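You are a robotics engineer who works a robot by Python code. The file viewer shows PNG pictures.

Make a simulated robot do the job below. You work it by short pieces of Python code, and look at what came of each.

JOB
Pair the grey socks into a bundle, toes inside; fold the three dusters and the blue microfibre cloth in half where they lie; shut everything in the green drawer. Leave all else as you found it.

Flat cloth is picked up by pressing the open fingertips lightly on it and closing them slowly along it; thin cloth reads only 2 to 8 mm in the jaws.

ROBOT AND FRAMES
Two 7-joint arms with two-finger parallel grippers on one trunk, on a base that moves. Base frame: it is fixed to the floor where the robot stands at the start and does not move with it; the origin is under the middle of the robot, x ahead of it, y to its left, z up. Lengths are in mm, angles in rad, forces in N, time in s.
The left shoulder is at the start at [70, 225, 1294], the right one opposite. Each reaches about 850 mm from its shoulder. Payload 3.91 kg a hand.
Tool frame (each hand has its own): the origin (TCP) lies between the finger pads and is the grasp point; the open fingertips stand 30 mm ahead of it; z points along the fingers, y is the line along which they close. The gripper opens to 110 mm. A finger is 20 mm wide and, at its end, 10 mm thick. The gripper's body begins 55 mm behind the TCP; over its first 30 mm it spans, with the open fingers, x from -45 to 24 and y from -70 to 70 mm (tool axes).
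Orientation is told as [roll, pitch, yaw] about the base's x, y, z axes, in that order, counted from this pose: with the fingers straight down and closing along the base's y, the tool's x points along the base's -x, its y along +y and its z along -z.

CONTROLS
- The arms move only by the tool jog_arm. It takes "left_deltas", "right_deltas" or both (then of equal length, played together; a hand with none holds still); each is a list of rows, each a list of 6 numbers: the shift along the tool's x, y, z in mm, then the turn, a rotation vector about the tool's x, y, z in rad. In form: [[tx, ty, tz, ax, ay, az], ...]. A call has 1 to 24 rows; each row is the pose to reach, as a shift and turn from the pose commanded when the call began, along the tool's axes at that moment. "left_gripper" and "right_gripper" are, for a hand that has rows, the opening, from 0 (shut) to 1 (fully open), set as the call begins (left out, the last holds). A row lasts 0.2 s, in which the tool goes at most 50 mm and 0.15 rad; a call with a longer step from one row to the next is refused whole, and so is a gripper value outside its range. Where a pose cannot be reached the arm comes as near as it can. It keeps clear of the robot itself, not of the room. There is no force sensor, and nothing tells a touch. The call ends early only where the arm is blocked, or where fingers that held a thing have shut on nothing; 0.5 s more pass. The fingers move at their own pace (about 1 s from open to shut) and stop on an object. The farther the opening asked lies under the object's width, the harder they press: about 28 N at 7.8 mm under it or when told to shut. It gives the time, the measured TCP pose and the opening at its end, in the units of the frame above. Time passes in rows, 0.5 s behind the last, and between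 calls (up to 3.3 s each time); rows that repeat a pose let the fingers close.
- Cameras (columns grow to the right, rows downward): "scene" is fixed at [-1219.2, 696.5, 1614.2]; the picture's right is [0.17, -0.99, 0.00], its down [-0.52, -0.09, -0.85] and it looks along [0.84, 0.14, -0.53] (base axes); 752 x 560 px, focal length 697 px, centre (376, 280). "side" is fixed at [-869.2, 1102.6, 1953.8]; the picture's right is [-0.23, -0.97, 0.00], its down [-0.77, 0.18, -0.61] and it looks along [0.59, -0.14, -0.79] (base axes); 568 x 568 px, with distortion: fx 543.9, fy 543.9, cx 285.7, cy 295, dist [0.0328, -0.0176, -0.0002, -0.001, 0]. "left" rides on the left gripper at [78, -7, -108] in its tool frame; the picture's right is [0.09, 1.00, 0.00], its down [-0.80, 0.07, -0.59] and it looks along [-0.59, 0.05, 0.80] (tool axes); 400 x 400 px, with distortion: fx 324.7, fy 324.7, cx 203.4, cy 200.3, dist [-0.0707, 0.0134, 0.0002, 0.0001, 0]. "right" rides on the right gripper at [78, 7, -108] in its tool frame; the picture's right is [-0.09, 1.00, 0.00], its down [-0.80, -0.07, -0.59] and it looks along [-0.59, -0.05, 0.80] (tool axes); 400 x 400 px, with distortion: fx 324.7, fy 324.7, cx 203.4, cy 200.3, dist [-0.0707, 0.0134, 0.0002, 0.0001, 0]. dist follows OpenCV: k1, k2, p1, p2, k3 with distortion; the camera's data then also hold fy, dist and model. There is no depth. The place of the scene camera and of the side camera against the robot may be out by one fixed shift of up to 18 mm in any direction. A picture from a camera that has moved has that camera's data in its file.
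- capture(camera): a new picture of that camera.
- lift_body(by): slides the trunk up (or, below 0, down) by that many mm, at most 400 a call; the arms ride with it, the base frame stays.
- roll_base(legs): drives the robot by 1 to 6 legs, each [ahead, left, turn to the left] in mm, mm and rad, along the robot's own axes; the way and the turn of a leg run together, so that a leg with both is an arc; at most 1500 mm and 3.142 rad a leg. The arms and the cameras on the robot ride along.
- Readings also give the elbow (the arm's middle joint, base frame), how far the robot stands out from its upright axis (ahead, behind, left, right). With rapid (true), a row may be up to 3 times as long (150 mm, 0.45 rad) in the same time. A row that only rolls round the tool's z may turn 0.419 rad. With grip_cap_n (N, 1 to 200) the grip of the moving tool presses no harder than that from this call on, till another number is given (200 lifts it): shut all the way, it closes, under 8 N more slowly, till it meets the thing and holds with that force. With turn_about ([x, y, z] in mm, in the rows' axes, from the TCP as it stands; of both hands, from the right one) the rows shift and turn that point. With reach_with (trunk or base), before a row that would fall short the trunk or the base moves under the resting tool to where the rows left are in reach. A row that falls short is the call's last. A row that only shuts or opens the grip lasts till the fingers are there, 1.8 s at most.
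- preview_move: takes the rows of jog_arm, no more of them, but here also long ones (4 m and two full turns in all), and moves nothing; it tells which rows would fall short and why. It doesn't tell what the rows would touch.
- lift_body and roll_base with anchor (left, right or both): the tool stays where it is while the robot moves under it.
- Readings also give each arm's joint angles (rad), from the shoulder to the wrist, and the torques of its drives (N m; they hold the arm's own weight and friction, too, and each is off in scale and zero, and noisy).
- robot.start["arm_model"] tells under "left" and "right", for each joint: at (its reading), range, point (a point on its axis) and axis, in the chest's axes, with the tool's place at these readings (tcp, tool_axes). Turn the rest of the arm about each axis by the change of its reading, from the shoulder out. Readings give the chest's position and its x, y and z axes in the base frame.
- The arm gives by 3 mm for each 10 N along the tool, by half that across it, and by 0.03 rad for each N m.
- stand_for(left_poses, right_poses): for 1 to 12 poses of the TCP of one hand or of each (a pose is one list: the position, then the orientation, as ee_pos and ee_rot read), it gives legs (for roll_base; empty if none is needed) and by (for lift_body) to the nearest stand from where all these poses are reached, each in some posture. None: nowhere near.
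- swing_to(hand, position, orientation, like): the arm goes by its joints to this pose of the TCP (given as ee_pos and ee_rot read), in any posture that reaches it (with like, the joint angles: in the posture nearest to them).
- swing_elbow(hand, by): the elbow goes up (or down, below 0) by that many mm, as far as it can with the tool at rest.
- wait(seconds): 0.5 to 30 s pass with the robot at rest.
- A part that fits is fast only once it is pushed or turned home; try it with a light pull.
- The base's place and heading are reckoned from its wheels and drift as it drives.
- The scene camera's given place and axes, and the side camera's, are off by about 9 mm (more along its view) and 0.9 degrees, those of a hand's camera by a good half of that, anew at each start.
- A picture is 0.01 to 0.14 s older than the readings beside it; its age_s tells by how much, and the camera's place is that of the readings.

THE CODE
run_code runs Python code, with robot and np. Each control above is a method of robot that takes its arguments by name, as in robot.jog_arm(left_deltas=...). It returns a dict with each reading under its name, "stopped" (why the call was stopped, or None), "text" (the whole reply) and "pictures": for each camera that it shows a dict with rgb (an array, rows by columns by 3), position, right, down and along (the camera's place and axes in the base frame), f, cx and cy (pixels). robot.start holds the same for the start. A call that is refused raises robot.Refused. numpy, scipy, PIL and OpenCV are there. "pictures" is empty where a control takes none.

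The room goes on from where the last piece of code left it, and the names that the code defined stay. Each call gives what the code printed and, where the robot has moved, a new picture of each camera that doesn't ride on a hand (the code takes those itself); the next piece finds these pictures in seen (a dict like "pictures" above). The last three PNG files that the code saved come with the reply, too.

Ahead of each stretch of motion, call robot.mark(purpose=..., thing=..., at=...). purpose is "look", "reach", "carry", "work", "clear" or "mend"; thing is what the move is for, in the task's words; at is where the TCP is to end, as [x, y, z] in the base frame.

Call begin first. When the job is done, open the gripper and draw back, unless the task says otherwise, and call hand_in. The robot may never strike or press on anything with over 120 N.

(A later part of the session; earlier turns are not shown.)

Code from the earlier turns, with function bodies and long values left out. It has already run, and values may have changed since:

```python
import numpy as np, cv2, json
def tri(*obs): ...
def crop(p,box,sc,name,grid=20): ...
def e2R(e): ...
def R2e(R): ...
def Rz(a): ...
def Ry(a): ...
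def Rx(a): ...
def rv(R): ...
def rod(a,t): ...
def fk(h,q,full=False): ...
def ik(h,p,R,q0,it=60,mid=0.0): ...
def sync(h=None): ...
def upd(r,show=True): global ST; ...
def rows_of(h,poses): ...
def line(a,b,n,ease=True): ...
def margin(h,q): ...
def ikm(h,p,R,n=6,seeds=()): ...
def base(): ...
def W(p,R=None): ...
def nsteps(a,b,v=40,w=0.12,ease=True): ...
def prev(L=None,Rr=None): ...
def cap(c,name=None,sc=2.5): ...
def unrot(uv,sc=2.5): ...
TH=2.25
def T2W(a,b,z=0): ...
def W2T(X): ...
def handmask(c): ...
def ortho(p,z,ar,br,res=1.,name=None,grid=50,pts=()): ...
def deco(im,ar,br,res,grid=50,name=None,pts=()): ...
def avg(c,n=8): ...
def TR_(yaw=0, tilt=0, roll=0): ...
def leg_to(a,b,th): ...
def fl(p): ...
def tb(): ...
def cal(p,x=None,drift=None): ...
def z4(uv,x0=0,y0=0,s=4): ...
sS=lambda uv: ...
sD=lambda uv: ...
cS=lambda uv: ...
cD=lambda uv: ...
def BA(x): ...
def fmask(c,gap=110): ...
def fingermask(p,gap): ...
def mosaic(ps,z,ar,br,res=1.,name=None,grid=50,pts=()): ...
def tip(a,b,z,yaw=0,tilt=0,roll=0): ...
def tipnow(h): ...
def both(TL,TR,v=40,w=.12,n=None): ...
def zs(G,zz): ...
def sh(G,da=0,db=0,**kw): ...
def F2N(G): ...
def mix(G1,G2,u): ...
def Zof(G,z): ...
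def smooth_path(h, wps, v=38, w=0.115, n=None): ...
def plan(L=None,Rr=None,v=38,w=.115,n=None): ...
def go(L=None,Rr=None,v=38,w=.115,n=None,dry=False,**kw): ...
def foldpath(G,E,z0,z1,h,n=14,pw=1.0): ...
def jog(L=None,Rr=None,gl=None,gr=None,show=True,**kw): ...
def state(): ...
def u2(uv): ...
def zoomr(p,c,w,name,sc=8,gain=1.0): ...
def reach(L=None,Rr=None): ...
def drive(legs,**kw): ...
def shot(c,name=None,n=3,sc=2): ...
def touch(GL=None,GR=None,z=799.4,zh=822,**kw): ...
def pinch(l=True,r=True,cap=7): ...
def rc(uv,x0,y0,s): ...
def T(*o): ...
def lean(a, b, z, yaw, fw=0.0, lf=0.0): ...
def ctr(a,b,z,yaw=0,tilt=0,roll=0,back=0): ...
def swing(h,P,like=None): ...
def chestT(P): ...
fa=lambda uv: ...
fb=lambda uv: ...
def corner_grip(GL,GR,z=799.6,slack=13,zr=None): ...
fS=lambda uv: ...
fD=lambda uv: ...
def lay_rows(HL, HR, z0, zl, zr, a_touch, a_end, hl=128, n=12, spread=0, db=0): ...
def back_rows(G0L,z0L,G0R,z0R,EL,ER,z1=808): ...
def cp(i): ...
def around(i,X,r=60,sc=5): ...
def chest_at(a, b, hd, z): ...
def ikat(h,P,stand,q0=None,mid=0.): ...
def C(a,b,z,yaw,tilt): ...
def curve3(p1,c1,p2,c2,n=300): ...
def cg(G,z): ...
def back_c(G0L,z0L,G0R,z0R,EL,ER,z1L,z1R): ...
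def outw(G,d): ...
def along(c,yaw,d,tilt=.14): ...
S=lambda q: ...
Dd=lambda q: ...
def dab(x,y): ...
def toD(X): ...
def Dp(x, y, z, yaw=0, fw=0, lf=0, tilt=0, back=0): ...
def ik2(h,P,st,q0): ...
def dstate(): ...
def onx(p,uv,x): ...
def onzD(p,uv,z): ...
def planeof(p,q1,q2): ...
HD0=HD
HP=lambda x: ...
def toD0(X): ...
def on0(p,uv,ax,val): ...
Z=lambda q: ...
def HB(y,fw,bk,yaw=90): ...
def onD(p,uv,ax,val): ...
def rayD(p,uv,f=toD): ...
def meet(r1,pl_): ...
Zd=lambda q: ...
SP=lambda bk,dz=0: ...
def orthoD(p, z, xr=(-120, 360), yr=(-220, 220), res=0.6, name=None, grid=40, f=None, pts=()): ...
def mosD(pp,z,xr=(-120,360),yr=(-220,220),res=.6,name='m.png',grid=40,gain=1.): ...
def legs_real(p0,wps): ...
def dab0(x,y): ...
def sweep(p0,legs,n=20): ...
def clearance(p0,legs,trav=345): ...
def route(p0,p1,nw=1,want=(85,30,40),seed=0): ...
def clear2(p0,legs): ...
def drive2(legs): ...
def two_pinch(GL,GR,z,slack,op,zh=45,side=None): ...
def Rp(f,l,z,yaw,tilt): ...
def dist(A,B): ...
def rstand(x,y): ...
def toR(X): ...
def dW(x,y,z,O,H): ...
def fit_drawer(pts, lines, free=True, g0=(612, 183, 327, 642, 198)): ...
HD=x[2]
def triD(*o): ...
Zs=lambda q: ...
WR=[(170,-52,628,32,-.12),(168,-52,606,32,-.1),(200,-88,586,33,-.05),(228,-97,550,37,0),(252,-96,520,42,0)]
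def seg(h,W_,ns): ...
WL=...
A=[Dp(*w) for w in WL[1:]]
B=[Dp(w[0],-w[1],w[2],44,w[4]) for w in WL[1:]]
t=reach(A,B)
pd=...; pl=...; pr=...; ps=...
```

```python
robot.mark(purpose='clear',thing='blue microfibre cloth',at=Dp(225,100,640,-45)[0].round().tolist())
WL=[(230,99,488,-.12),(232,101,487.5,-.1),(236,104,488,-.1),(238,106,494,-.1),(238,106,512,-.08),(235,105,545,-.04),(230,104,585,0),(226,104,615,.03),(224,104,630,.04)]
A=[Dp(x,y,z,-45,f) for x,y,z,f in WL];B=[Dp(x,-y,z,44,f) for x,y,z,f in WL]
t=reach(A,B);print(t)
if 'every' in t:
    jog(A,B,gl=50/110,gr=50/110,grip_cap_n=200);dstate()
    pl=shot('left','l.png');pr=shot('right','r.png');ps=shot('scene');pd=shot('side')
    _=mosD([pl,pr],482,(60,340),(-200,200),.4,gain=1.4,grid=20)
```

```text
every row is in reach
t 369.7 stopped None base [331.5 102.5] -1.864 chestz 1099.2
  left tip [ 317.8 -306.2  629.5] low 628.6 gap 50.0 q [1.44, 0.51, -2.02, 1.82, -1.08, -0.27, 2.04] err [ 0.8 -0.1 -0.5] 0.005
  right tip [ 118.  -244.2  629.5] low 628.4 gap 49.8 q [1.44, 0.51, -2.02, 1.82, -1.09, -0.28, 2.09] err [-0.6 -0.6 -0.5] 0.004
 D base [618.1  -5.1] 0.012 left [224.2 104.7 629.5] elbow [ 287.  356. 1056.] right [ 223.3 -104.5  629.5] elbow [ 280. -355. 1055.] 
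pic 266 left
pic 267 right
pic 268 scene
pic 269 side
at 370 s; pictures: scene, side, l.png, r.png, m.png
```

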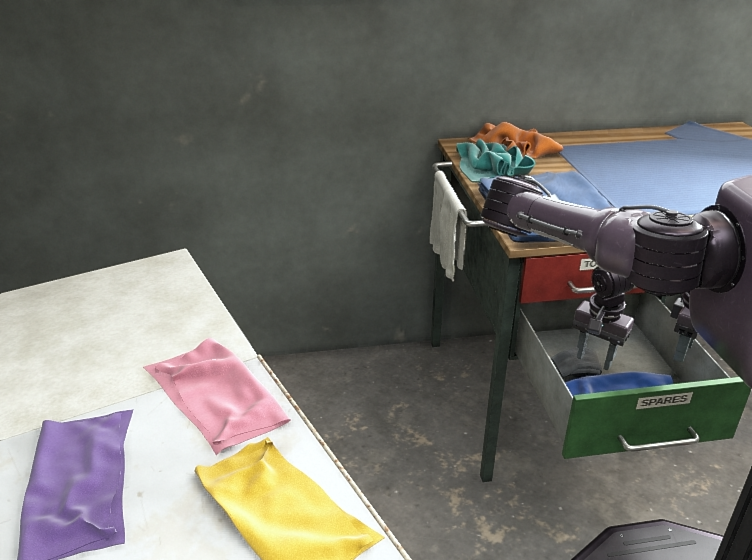

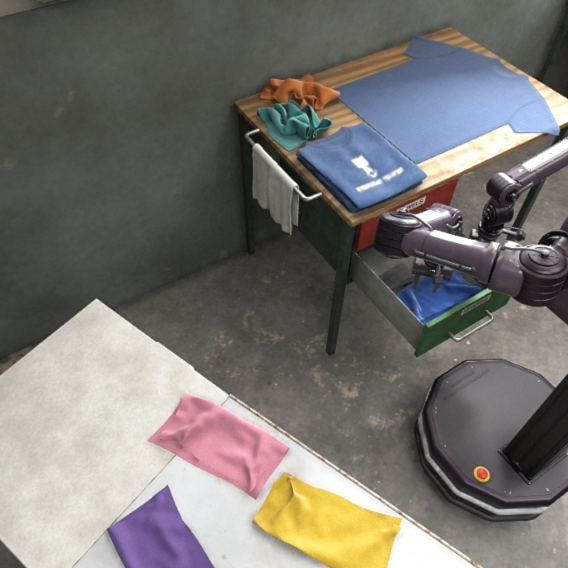

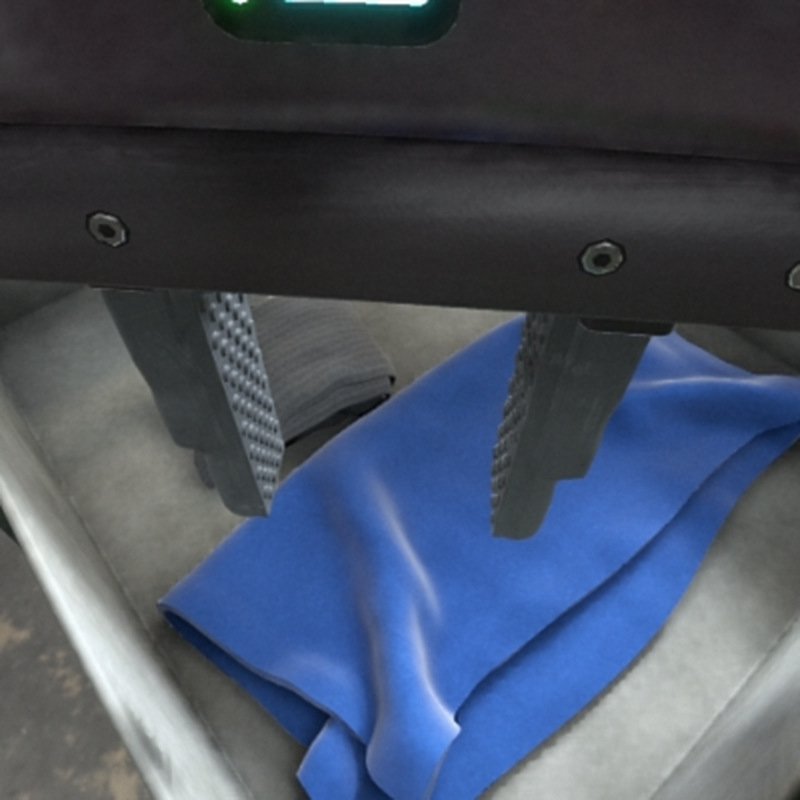

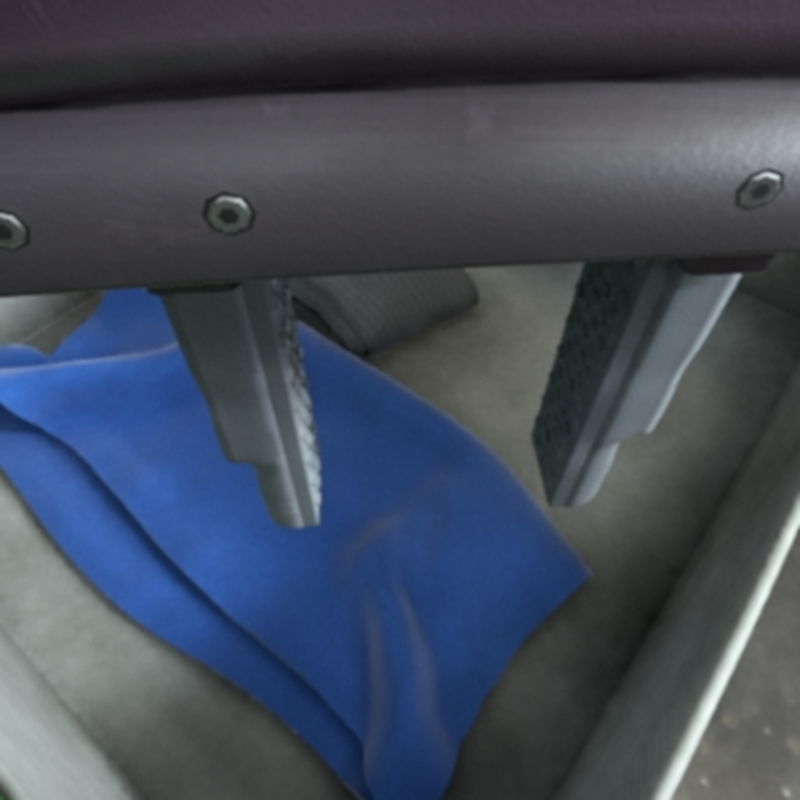

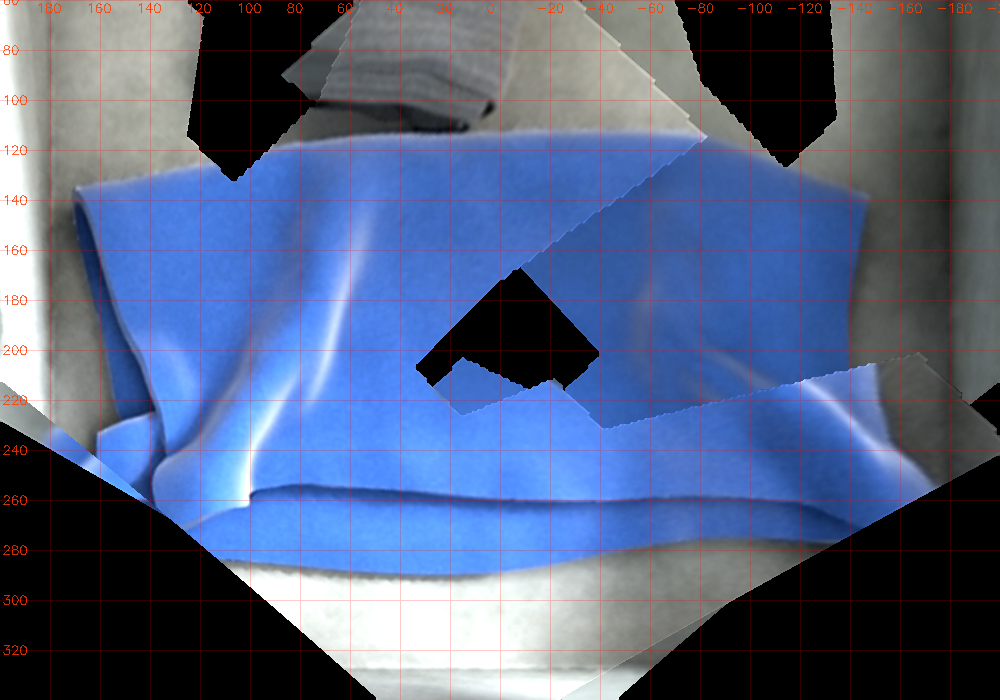

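```python
robot.mark(purpose='reach',thing='purple duster (folded)',at=C(1345,-205,850,-50,.12)[0].round().tolist())
ok=go([Dp(215,104,760,-45,0,tilt=.03),Dp(160,102,890,-45,tilt=.1)],[Dp(215,-104,760,44,0,tilt=.03),Dp(160,-102,890,44,tilt=.1)],gl=40/110,gr=40/110)
pl=shot('left','l.png');pr=shot('right','r.png')
_=mosD([pl,pr],482,(60,340),(-200,200),.4,gain=1.4,grid=20)
def real_now():
    B_=base();xy=toD([B_[0],B_[1],0]);return np.array([*dab0(xy[0],xy[1]),HD0+B_[2]-TH-HD])
REAL=real_now();print(REAL);L1=route(REAL,(676,-305,-.05),1,want=(72,30,40))
```

```text
t 372.2 stopped None base [331.5 102.5] -1.864 chestz 1099.0
  left tip [ 297.  -367.3  889.6] low 888.7 gap 40.0 q [2.13, 0.57, -1.96, 1.92, -1.25, 0.35, 2.12] err [ 1.  -0.7 -0.4] 0.004
  right tip [ 101.4 -306.1  890. ] low 889.1 gap 39.8 q [2.12, 0.58, -1.96, 1.94, -1.26, 0.35, 2.15] err [ 0.1 -0.8  0. ] 0.004
pic 270 left
pic 271 right
[330.95713874 117.72816     -1.89695852]
[[672.35, -360.11, -1.68], [676.0, -305.0, -0.05]] [[394.71, 436.47, 0.22], [-44.19, 43.22, 1.63]] [ 69.  26. 114.] 12.0
at 372 s; pictures: scene, side, l.png, r.png, m.png
```

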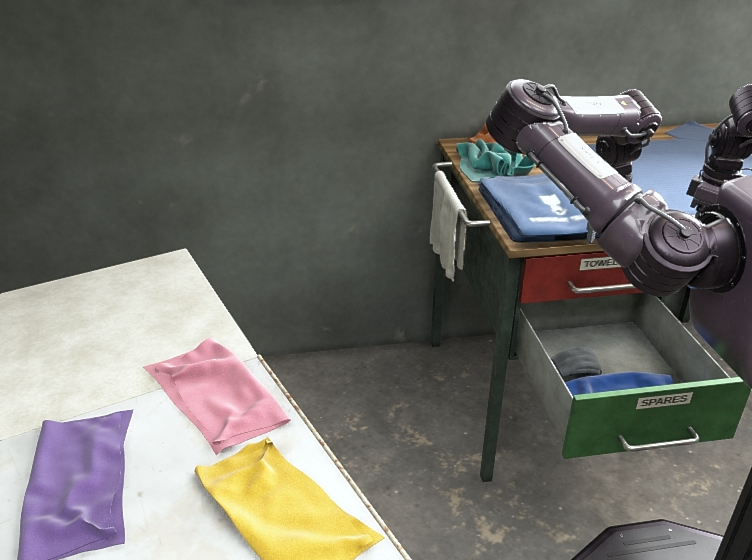

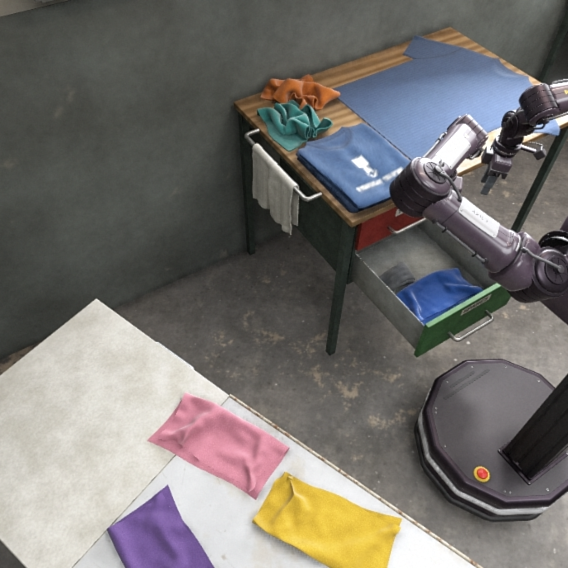

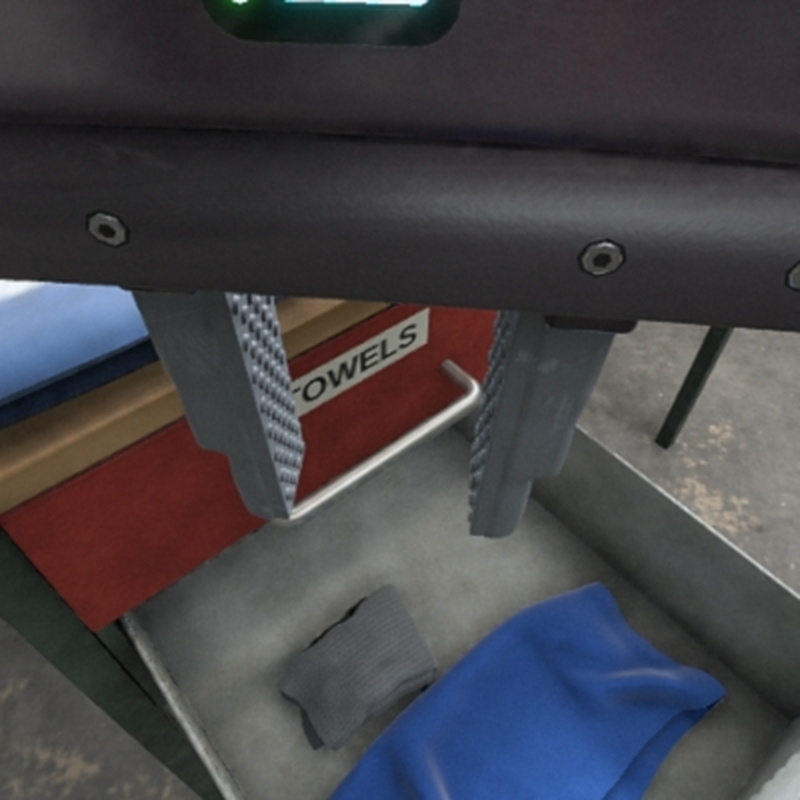

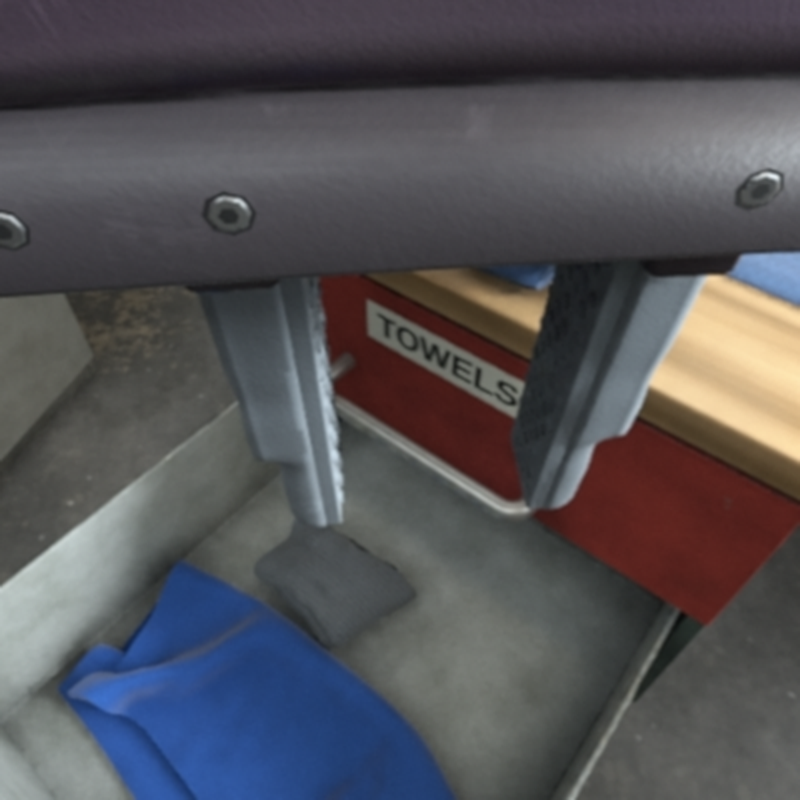

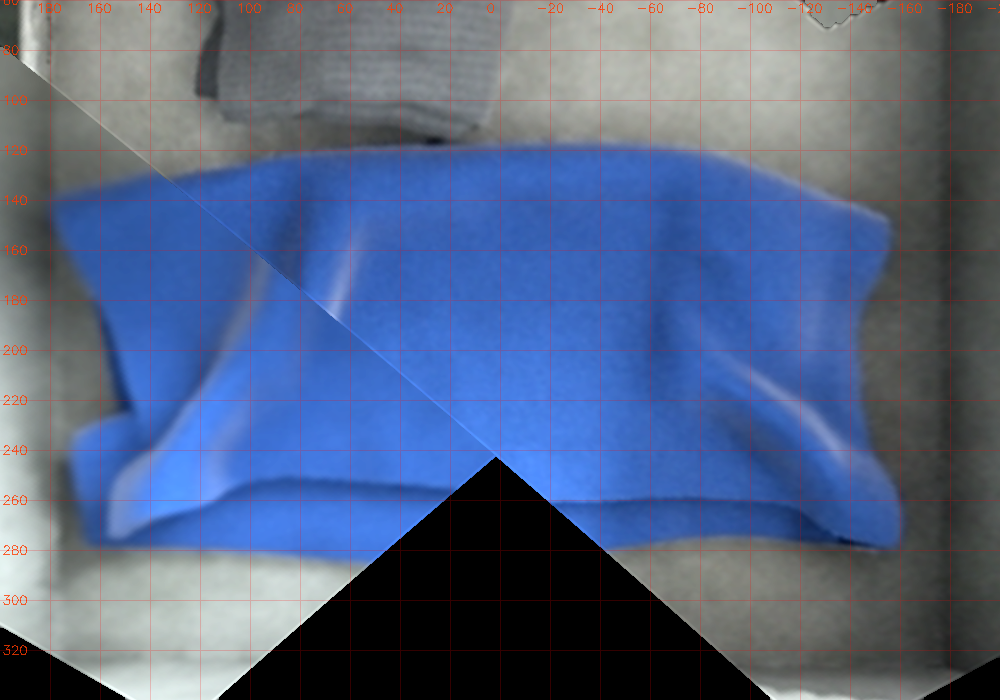

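```python
L1=route(REAL,(674,-350,-.05),1,want=(75,30,40))
drive2(L1)
pl=shot('left','l.png');pr=shot('right','r.png');ps=shot('scene');pd=shot('side')
mosaic([pl,pr],802.5,(1000,1480),(-560,-120),.5,'m.png',grid=20)
```

```text
[[673.82, -349.88, -1.87], [674.0, -350.0, -0.05]] [[338.65, 470.68, 0.02], [0.24, 0.09, 1.82]] [ 75.  38. 125.] 10.4
t 379.9 stopped None base [ 693.5 -354.7] 0.013 chestz 1099.0
  left tip [1155.2 -245.8  889.8] low 888.6 gap 40.0 q [2.13, 0.58, -1.96, 1.92, -1.25, 0.35, 2.11] err [ 0. -0.  0.] 0.0
  right tip [1155.7 -451.   890. ] low 889.0 gap 39.8 q [2.12, 0.58, -1.96, 1.94, -1.26, 0.34, 2.15] err [ 0. -0.  0.] 0.0
time: 379.9 | left_ee_pos: [-534.9, 1050.2, 919.6] | left_ee_rot: [-0.005, -0.101, 1.466] | left_finger_gap: 40.0 | left_joint angles: [2.126, 0.578, -1.962, 1.925, -1.
pic 272 left
pic 273 right
pic 274 scene
pic 275 side
at 380 s; pictures: scene, side, l.png, r.png, m.png
```

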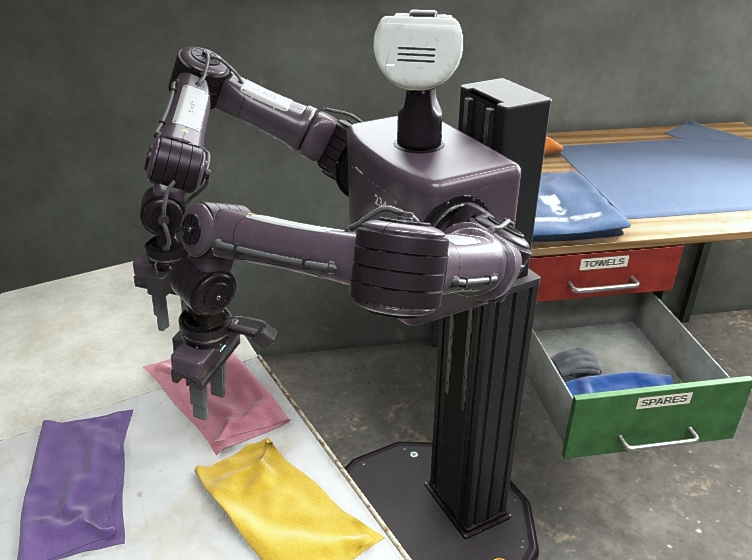

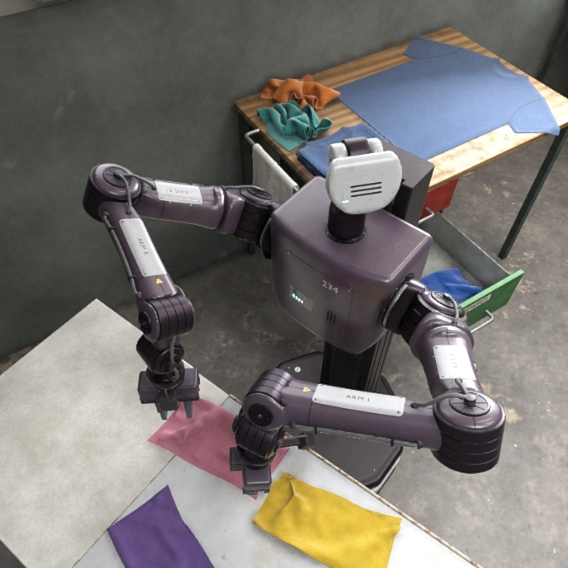

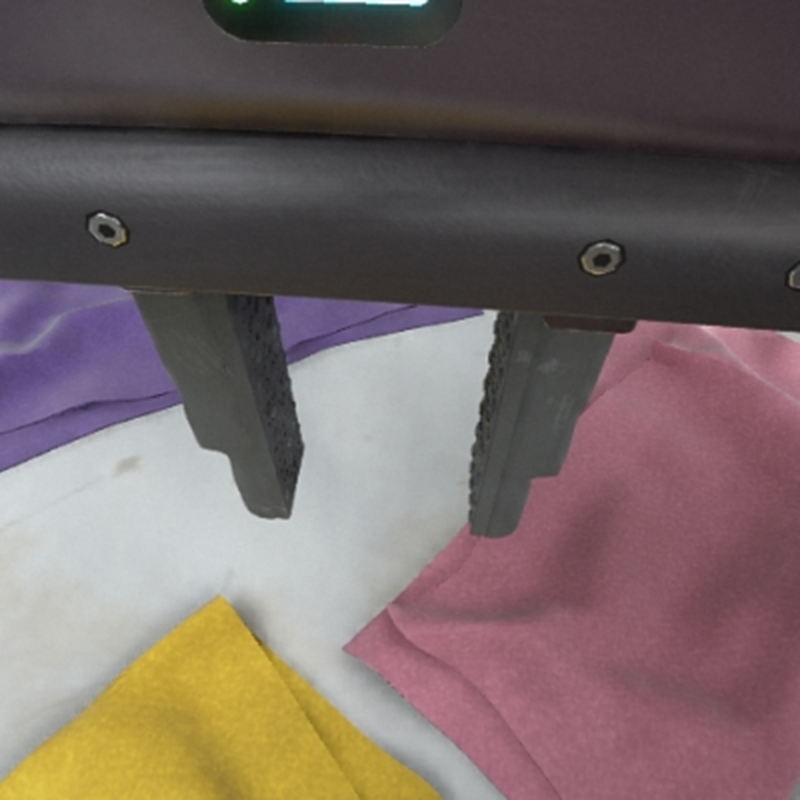

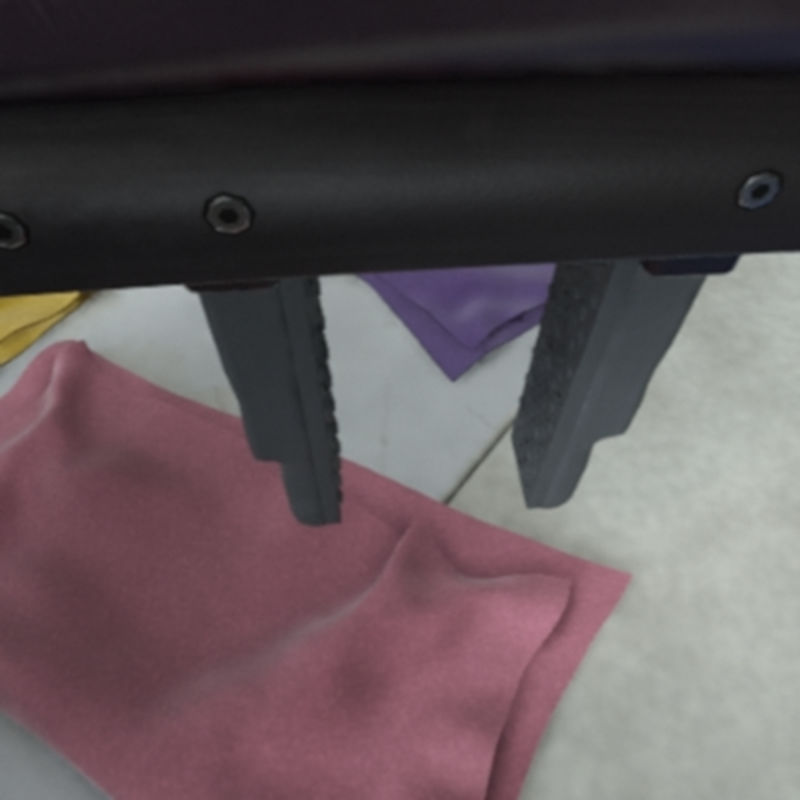

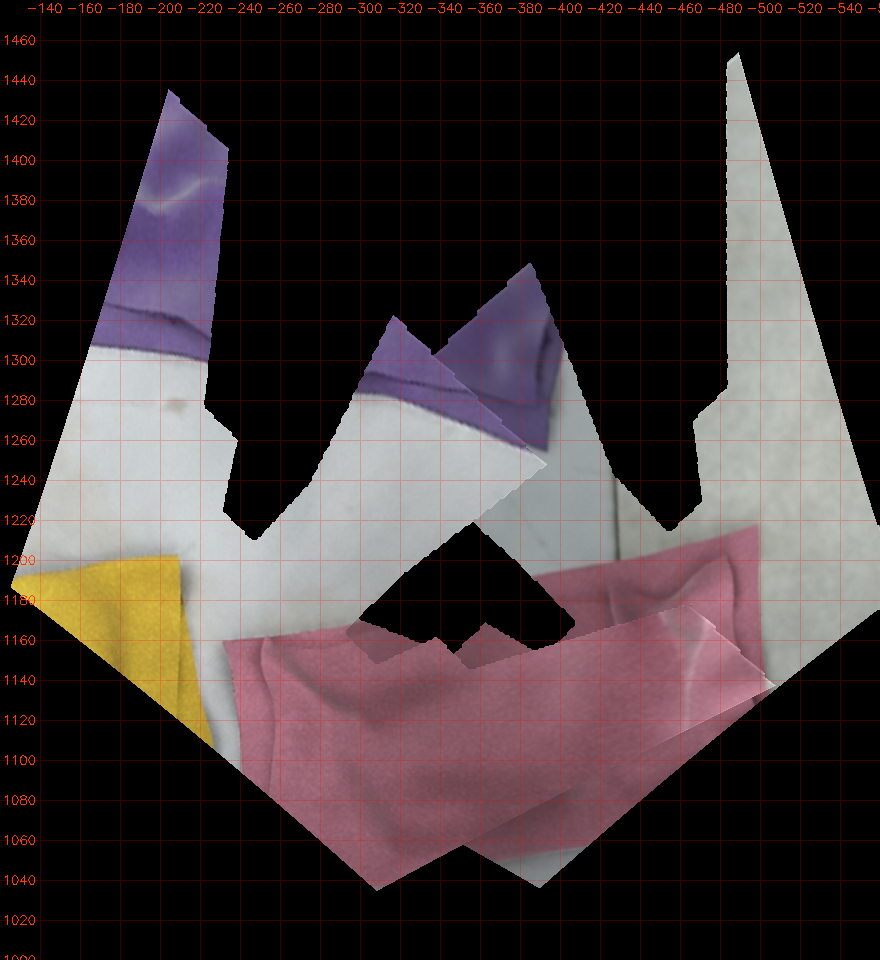

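```python
REAL=np.array([683,-363,-.017])
GL=along((1323,-149),-52,35,.14);GR=along((1277,-388),36,35,.14)
ok=go([Zof(sh(GL,-40,-15),878),Zof(GL,850)],[Zof(sh(GR,-35,-20),878),Zof(GR,850)])
if ok:
    pl=shot('left','l.png');pr=shot('right','r.png')
    mosaic([pl,pr],803,(1220,1460),(-440,-100),.33,'m.png',grid=20)
```

```text
t 382.7 stopped None base [ 693.4 -354.8] 0.013 chestz 1099.0
  left tip [1351.9 -183.5  852.2] low 850.8 gap 40.0 q [1.92, 0.28, -2.22, 0.99, -1.13, 0.6, 1.43] err [1.2 0.9 0.8] 0.002
  right tip [1313.7 -361.2  851.5] low 850.0 gap 39.8 q [1.9, 0.06, -2.04, 1.07, -1.18, 0.44, 2.01] err [0.3 0.4 0.1] 0.003
pic 276 left
pic 277 right
at 383 s; pictures: scene, side, l.png, r.png, m.png
```

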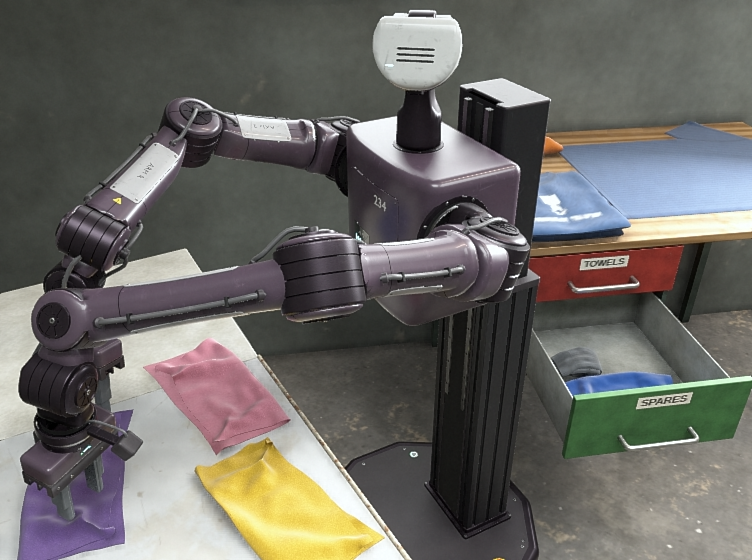

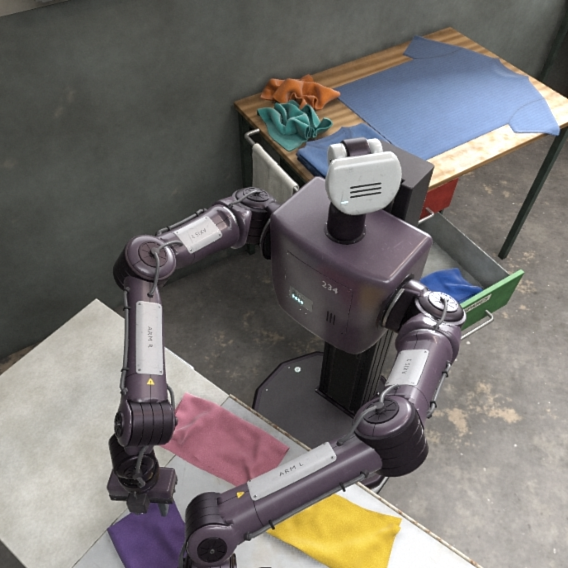

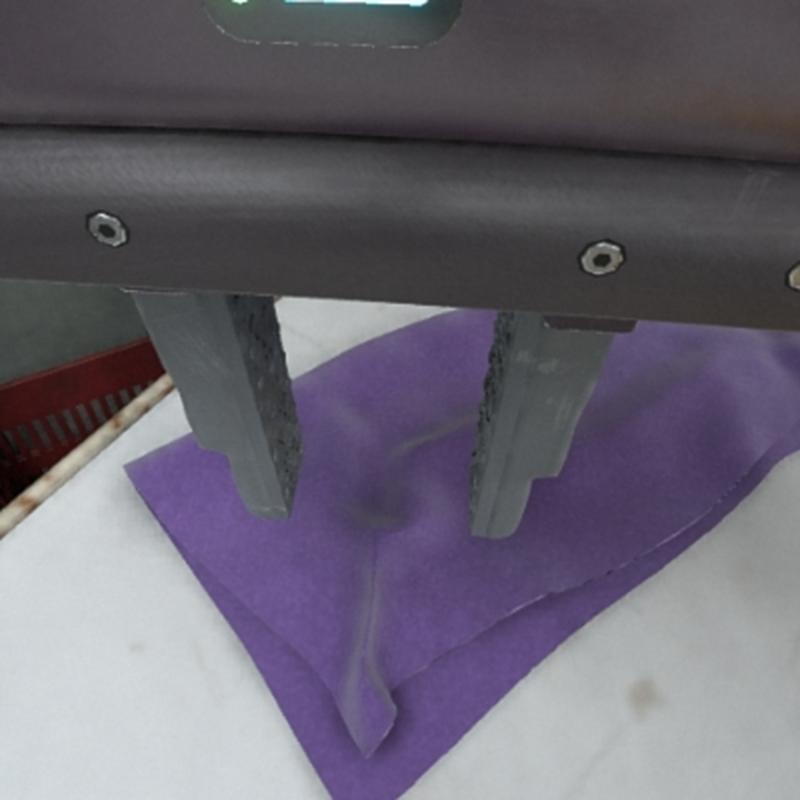

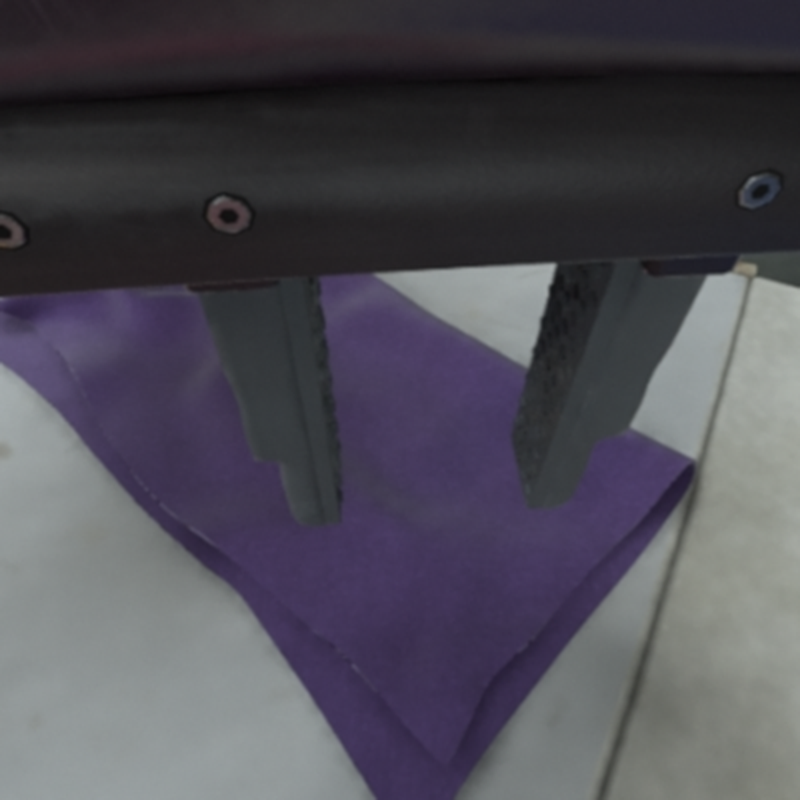

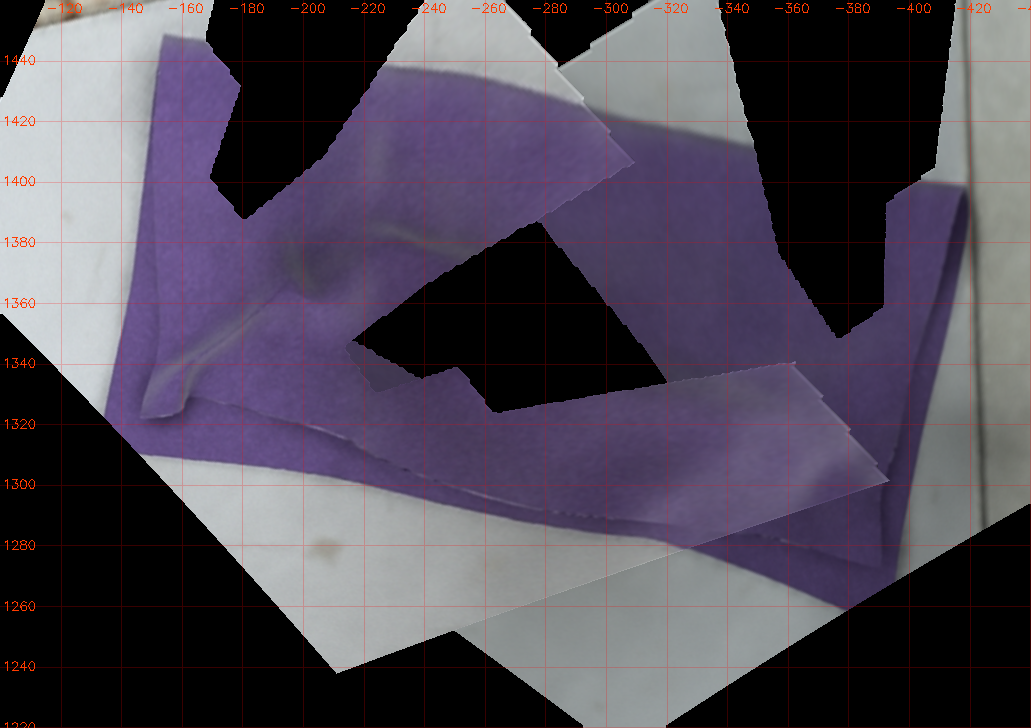

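```python
import inspect
state()
print(GL,GR)
```

```text
t 382.7 stopped None base [ 693.4 -354.8] 0.013 chestz 1099.0
  left tip [1351.9 -183.5  852.2] low 850.8 gap 40.0 q [1.92, 0.28, -2.22, 0.99, -1.13, 0.6, 1.43] err [1.2 0.9 0.8] 0.002
  right tip [1313.7 -361.2  851.5] low 850.0 gap 39.8 q [1.9, 0.06, -2.04, 1.07, -1.18, 0.44, 2.01] err [0.3 0.4 0.1] 0.003
{'a': np.float64(1344.548151636398), 'b': np.float64(-176.58037637623528), 'yaw': np.float64(-0.9075712110370514), 'tilt': 0.14} {'a': np.float64(1305.315594803123), 'b': np.float64(-367.42751616976346), 'yaw': np.float64(0.6283185307179586), 'tilt': 0.14}
at 383 s; pictures: none, as the robot has not moved
```

```python
pl=shot('left','l.png');pr=shot('right','r.png')
m=mosaic([pl,pr],803,(1200,1500),(-460,-90),.4,'m.png',25)
```

```text
pic 278 left
pic 279 right
at 383 s; pictures: l.png, r.png, m.png
```

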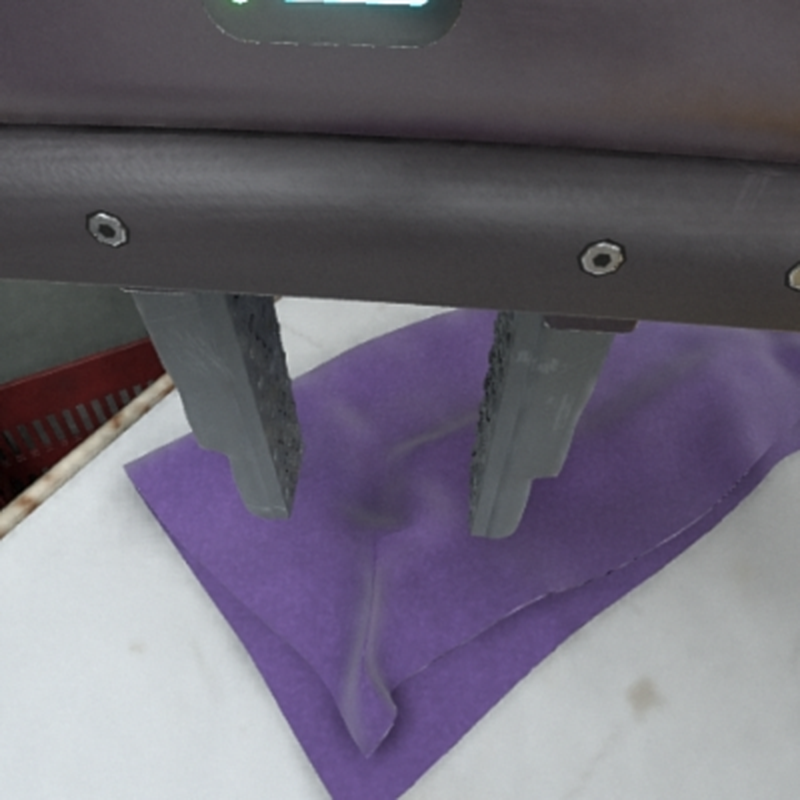

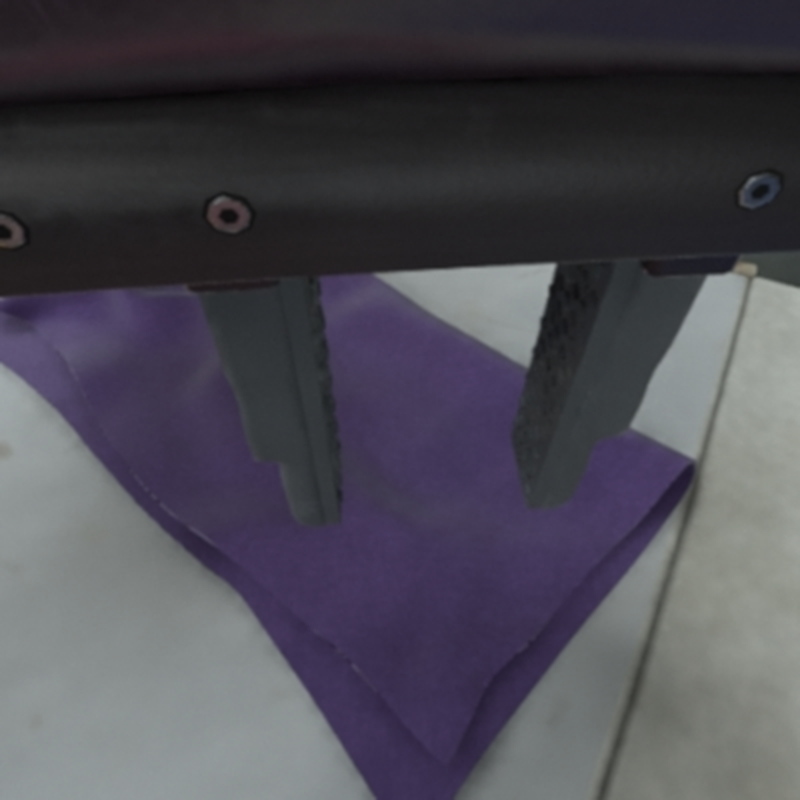

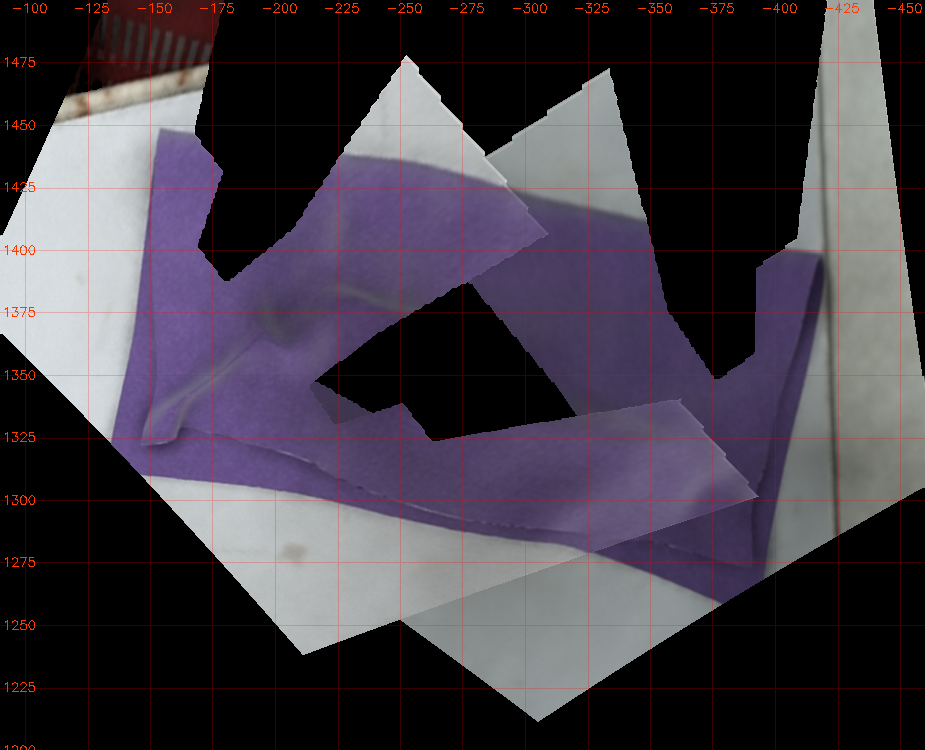

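```python
GL=along((1322,-147),-50,37);GR=along((1273,-391),36,34)
robot.mark(purpose='reach',thing='folded purple duster',at=[float(v) for v in Zof(GR,801)[0]])
e=np.array([GR['a']-GL['a'],GR['b']-GL['b']]);print(np.linalg.norm(e));e/=np.linalg.norm(e)
z=801.
A,B=plan([Zof(GL,z+10)],[Zof(GR,z+10)],v=26)
A+=[Zof(GL,z+3),Zof(GL,z),Zof(GL,z)];B+=[Zof(GR,z+3),Zof(GR,z),Zof(GR,z)]
slack=11
for s_ in(.35,.75,1): A.append(Zof(sh(GL,*(e*slack*s_)),z));B.append(Zof(sh(GR,*(-e*slack*s_)),z))
t=reach(A,B);print(t,len(A))
if 'every' in t:
    jog(A,B,gl=40/110,gr=40/110,grip_cap_n=200)
    GL,GR=sh(GL,*(e*slack)),sh(GR,*(-e*slack))
    pl=shot('left','l.png');pr=shot('right','r.png')
```

```text
200.84164057419184
every row is in reach 9
t 385.0 stopped None base [ 693.4 -354.8] 0.013 chestz 1098.4
  left tip [1351.  -192.5  803.9] low 802.4 gap 39.8 q [1.83, 0.26, -2.19, 0.98, -1.08, 0.51, 1.49] err [1.2 1.  1.5] 0.006
  right tip [1311.3 -354.5  804.4] low 802.9 gap 39.8 q [1.82, 0.04, -2.08, 1.06, -1.11, 0.39, 2.04] err [ 0.2 -0.   2. ] 0.003
pic 280 left
pic 281 right
at 385 s; pictures: scene, side, l.png, r.png
```

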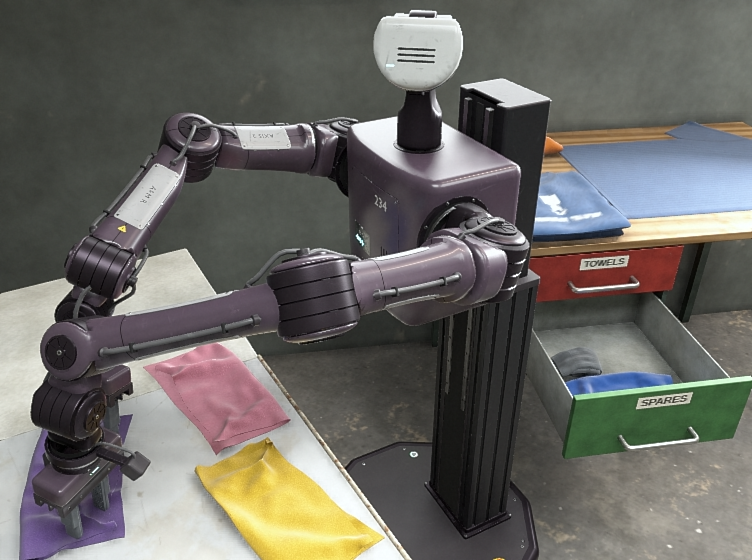

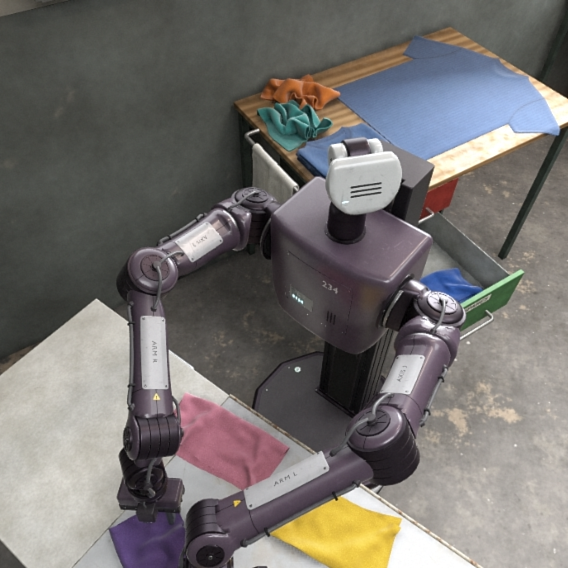

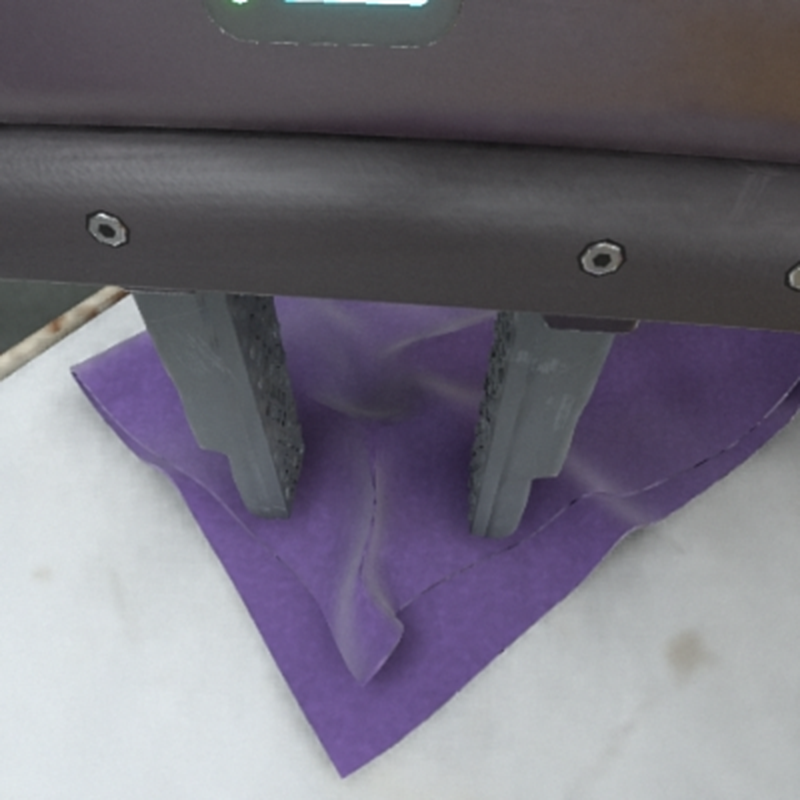

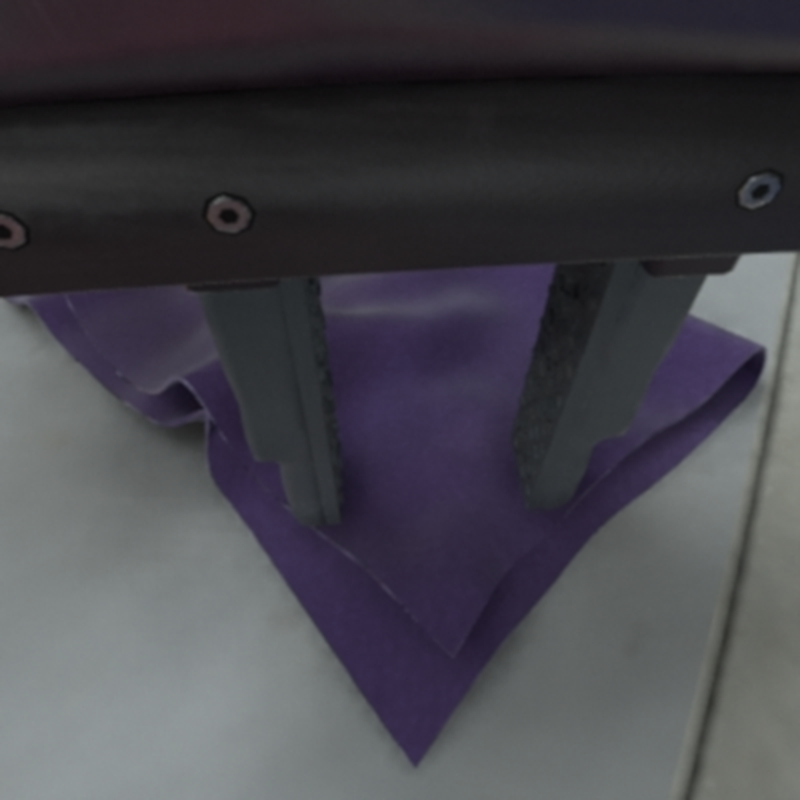

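```python
pinch()
pl=shot('left','l.png');pr=shot('right','r.png')
```

```text
t 388.0 stopped None base [ 693.4 -354.8] 0.013 chestz 1098.4
  left tip [1350.4 -193.6  803.9] low 802.4 gap 3.2 q [1.83, 0.27, -2.18, 0.99, -1.07, 0.5, 1.49] err [ 0.5 -0.   1.5] 0.008
  right tip [1311.3 -353.8  804.5] low 803.1 gap 4.0 q [1.82, 0.04, -2.08, 1.06, -1.11, 0.39, 2.04] err [0.3 0.6 2.1] 0.002
pic 282 left
pic 283 right
at 388 s; pictures: scene, side, l.png, r.png
```

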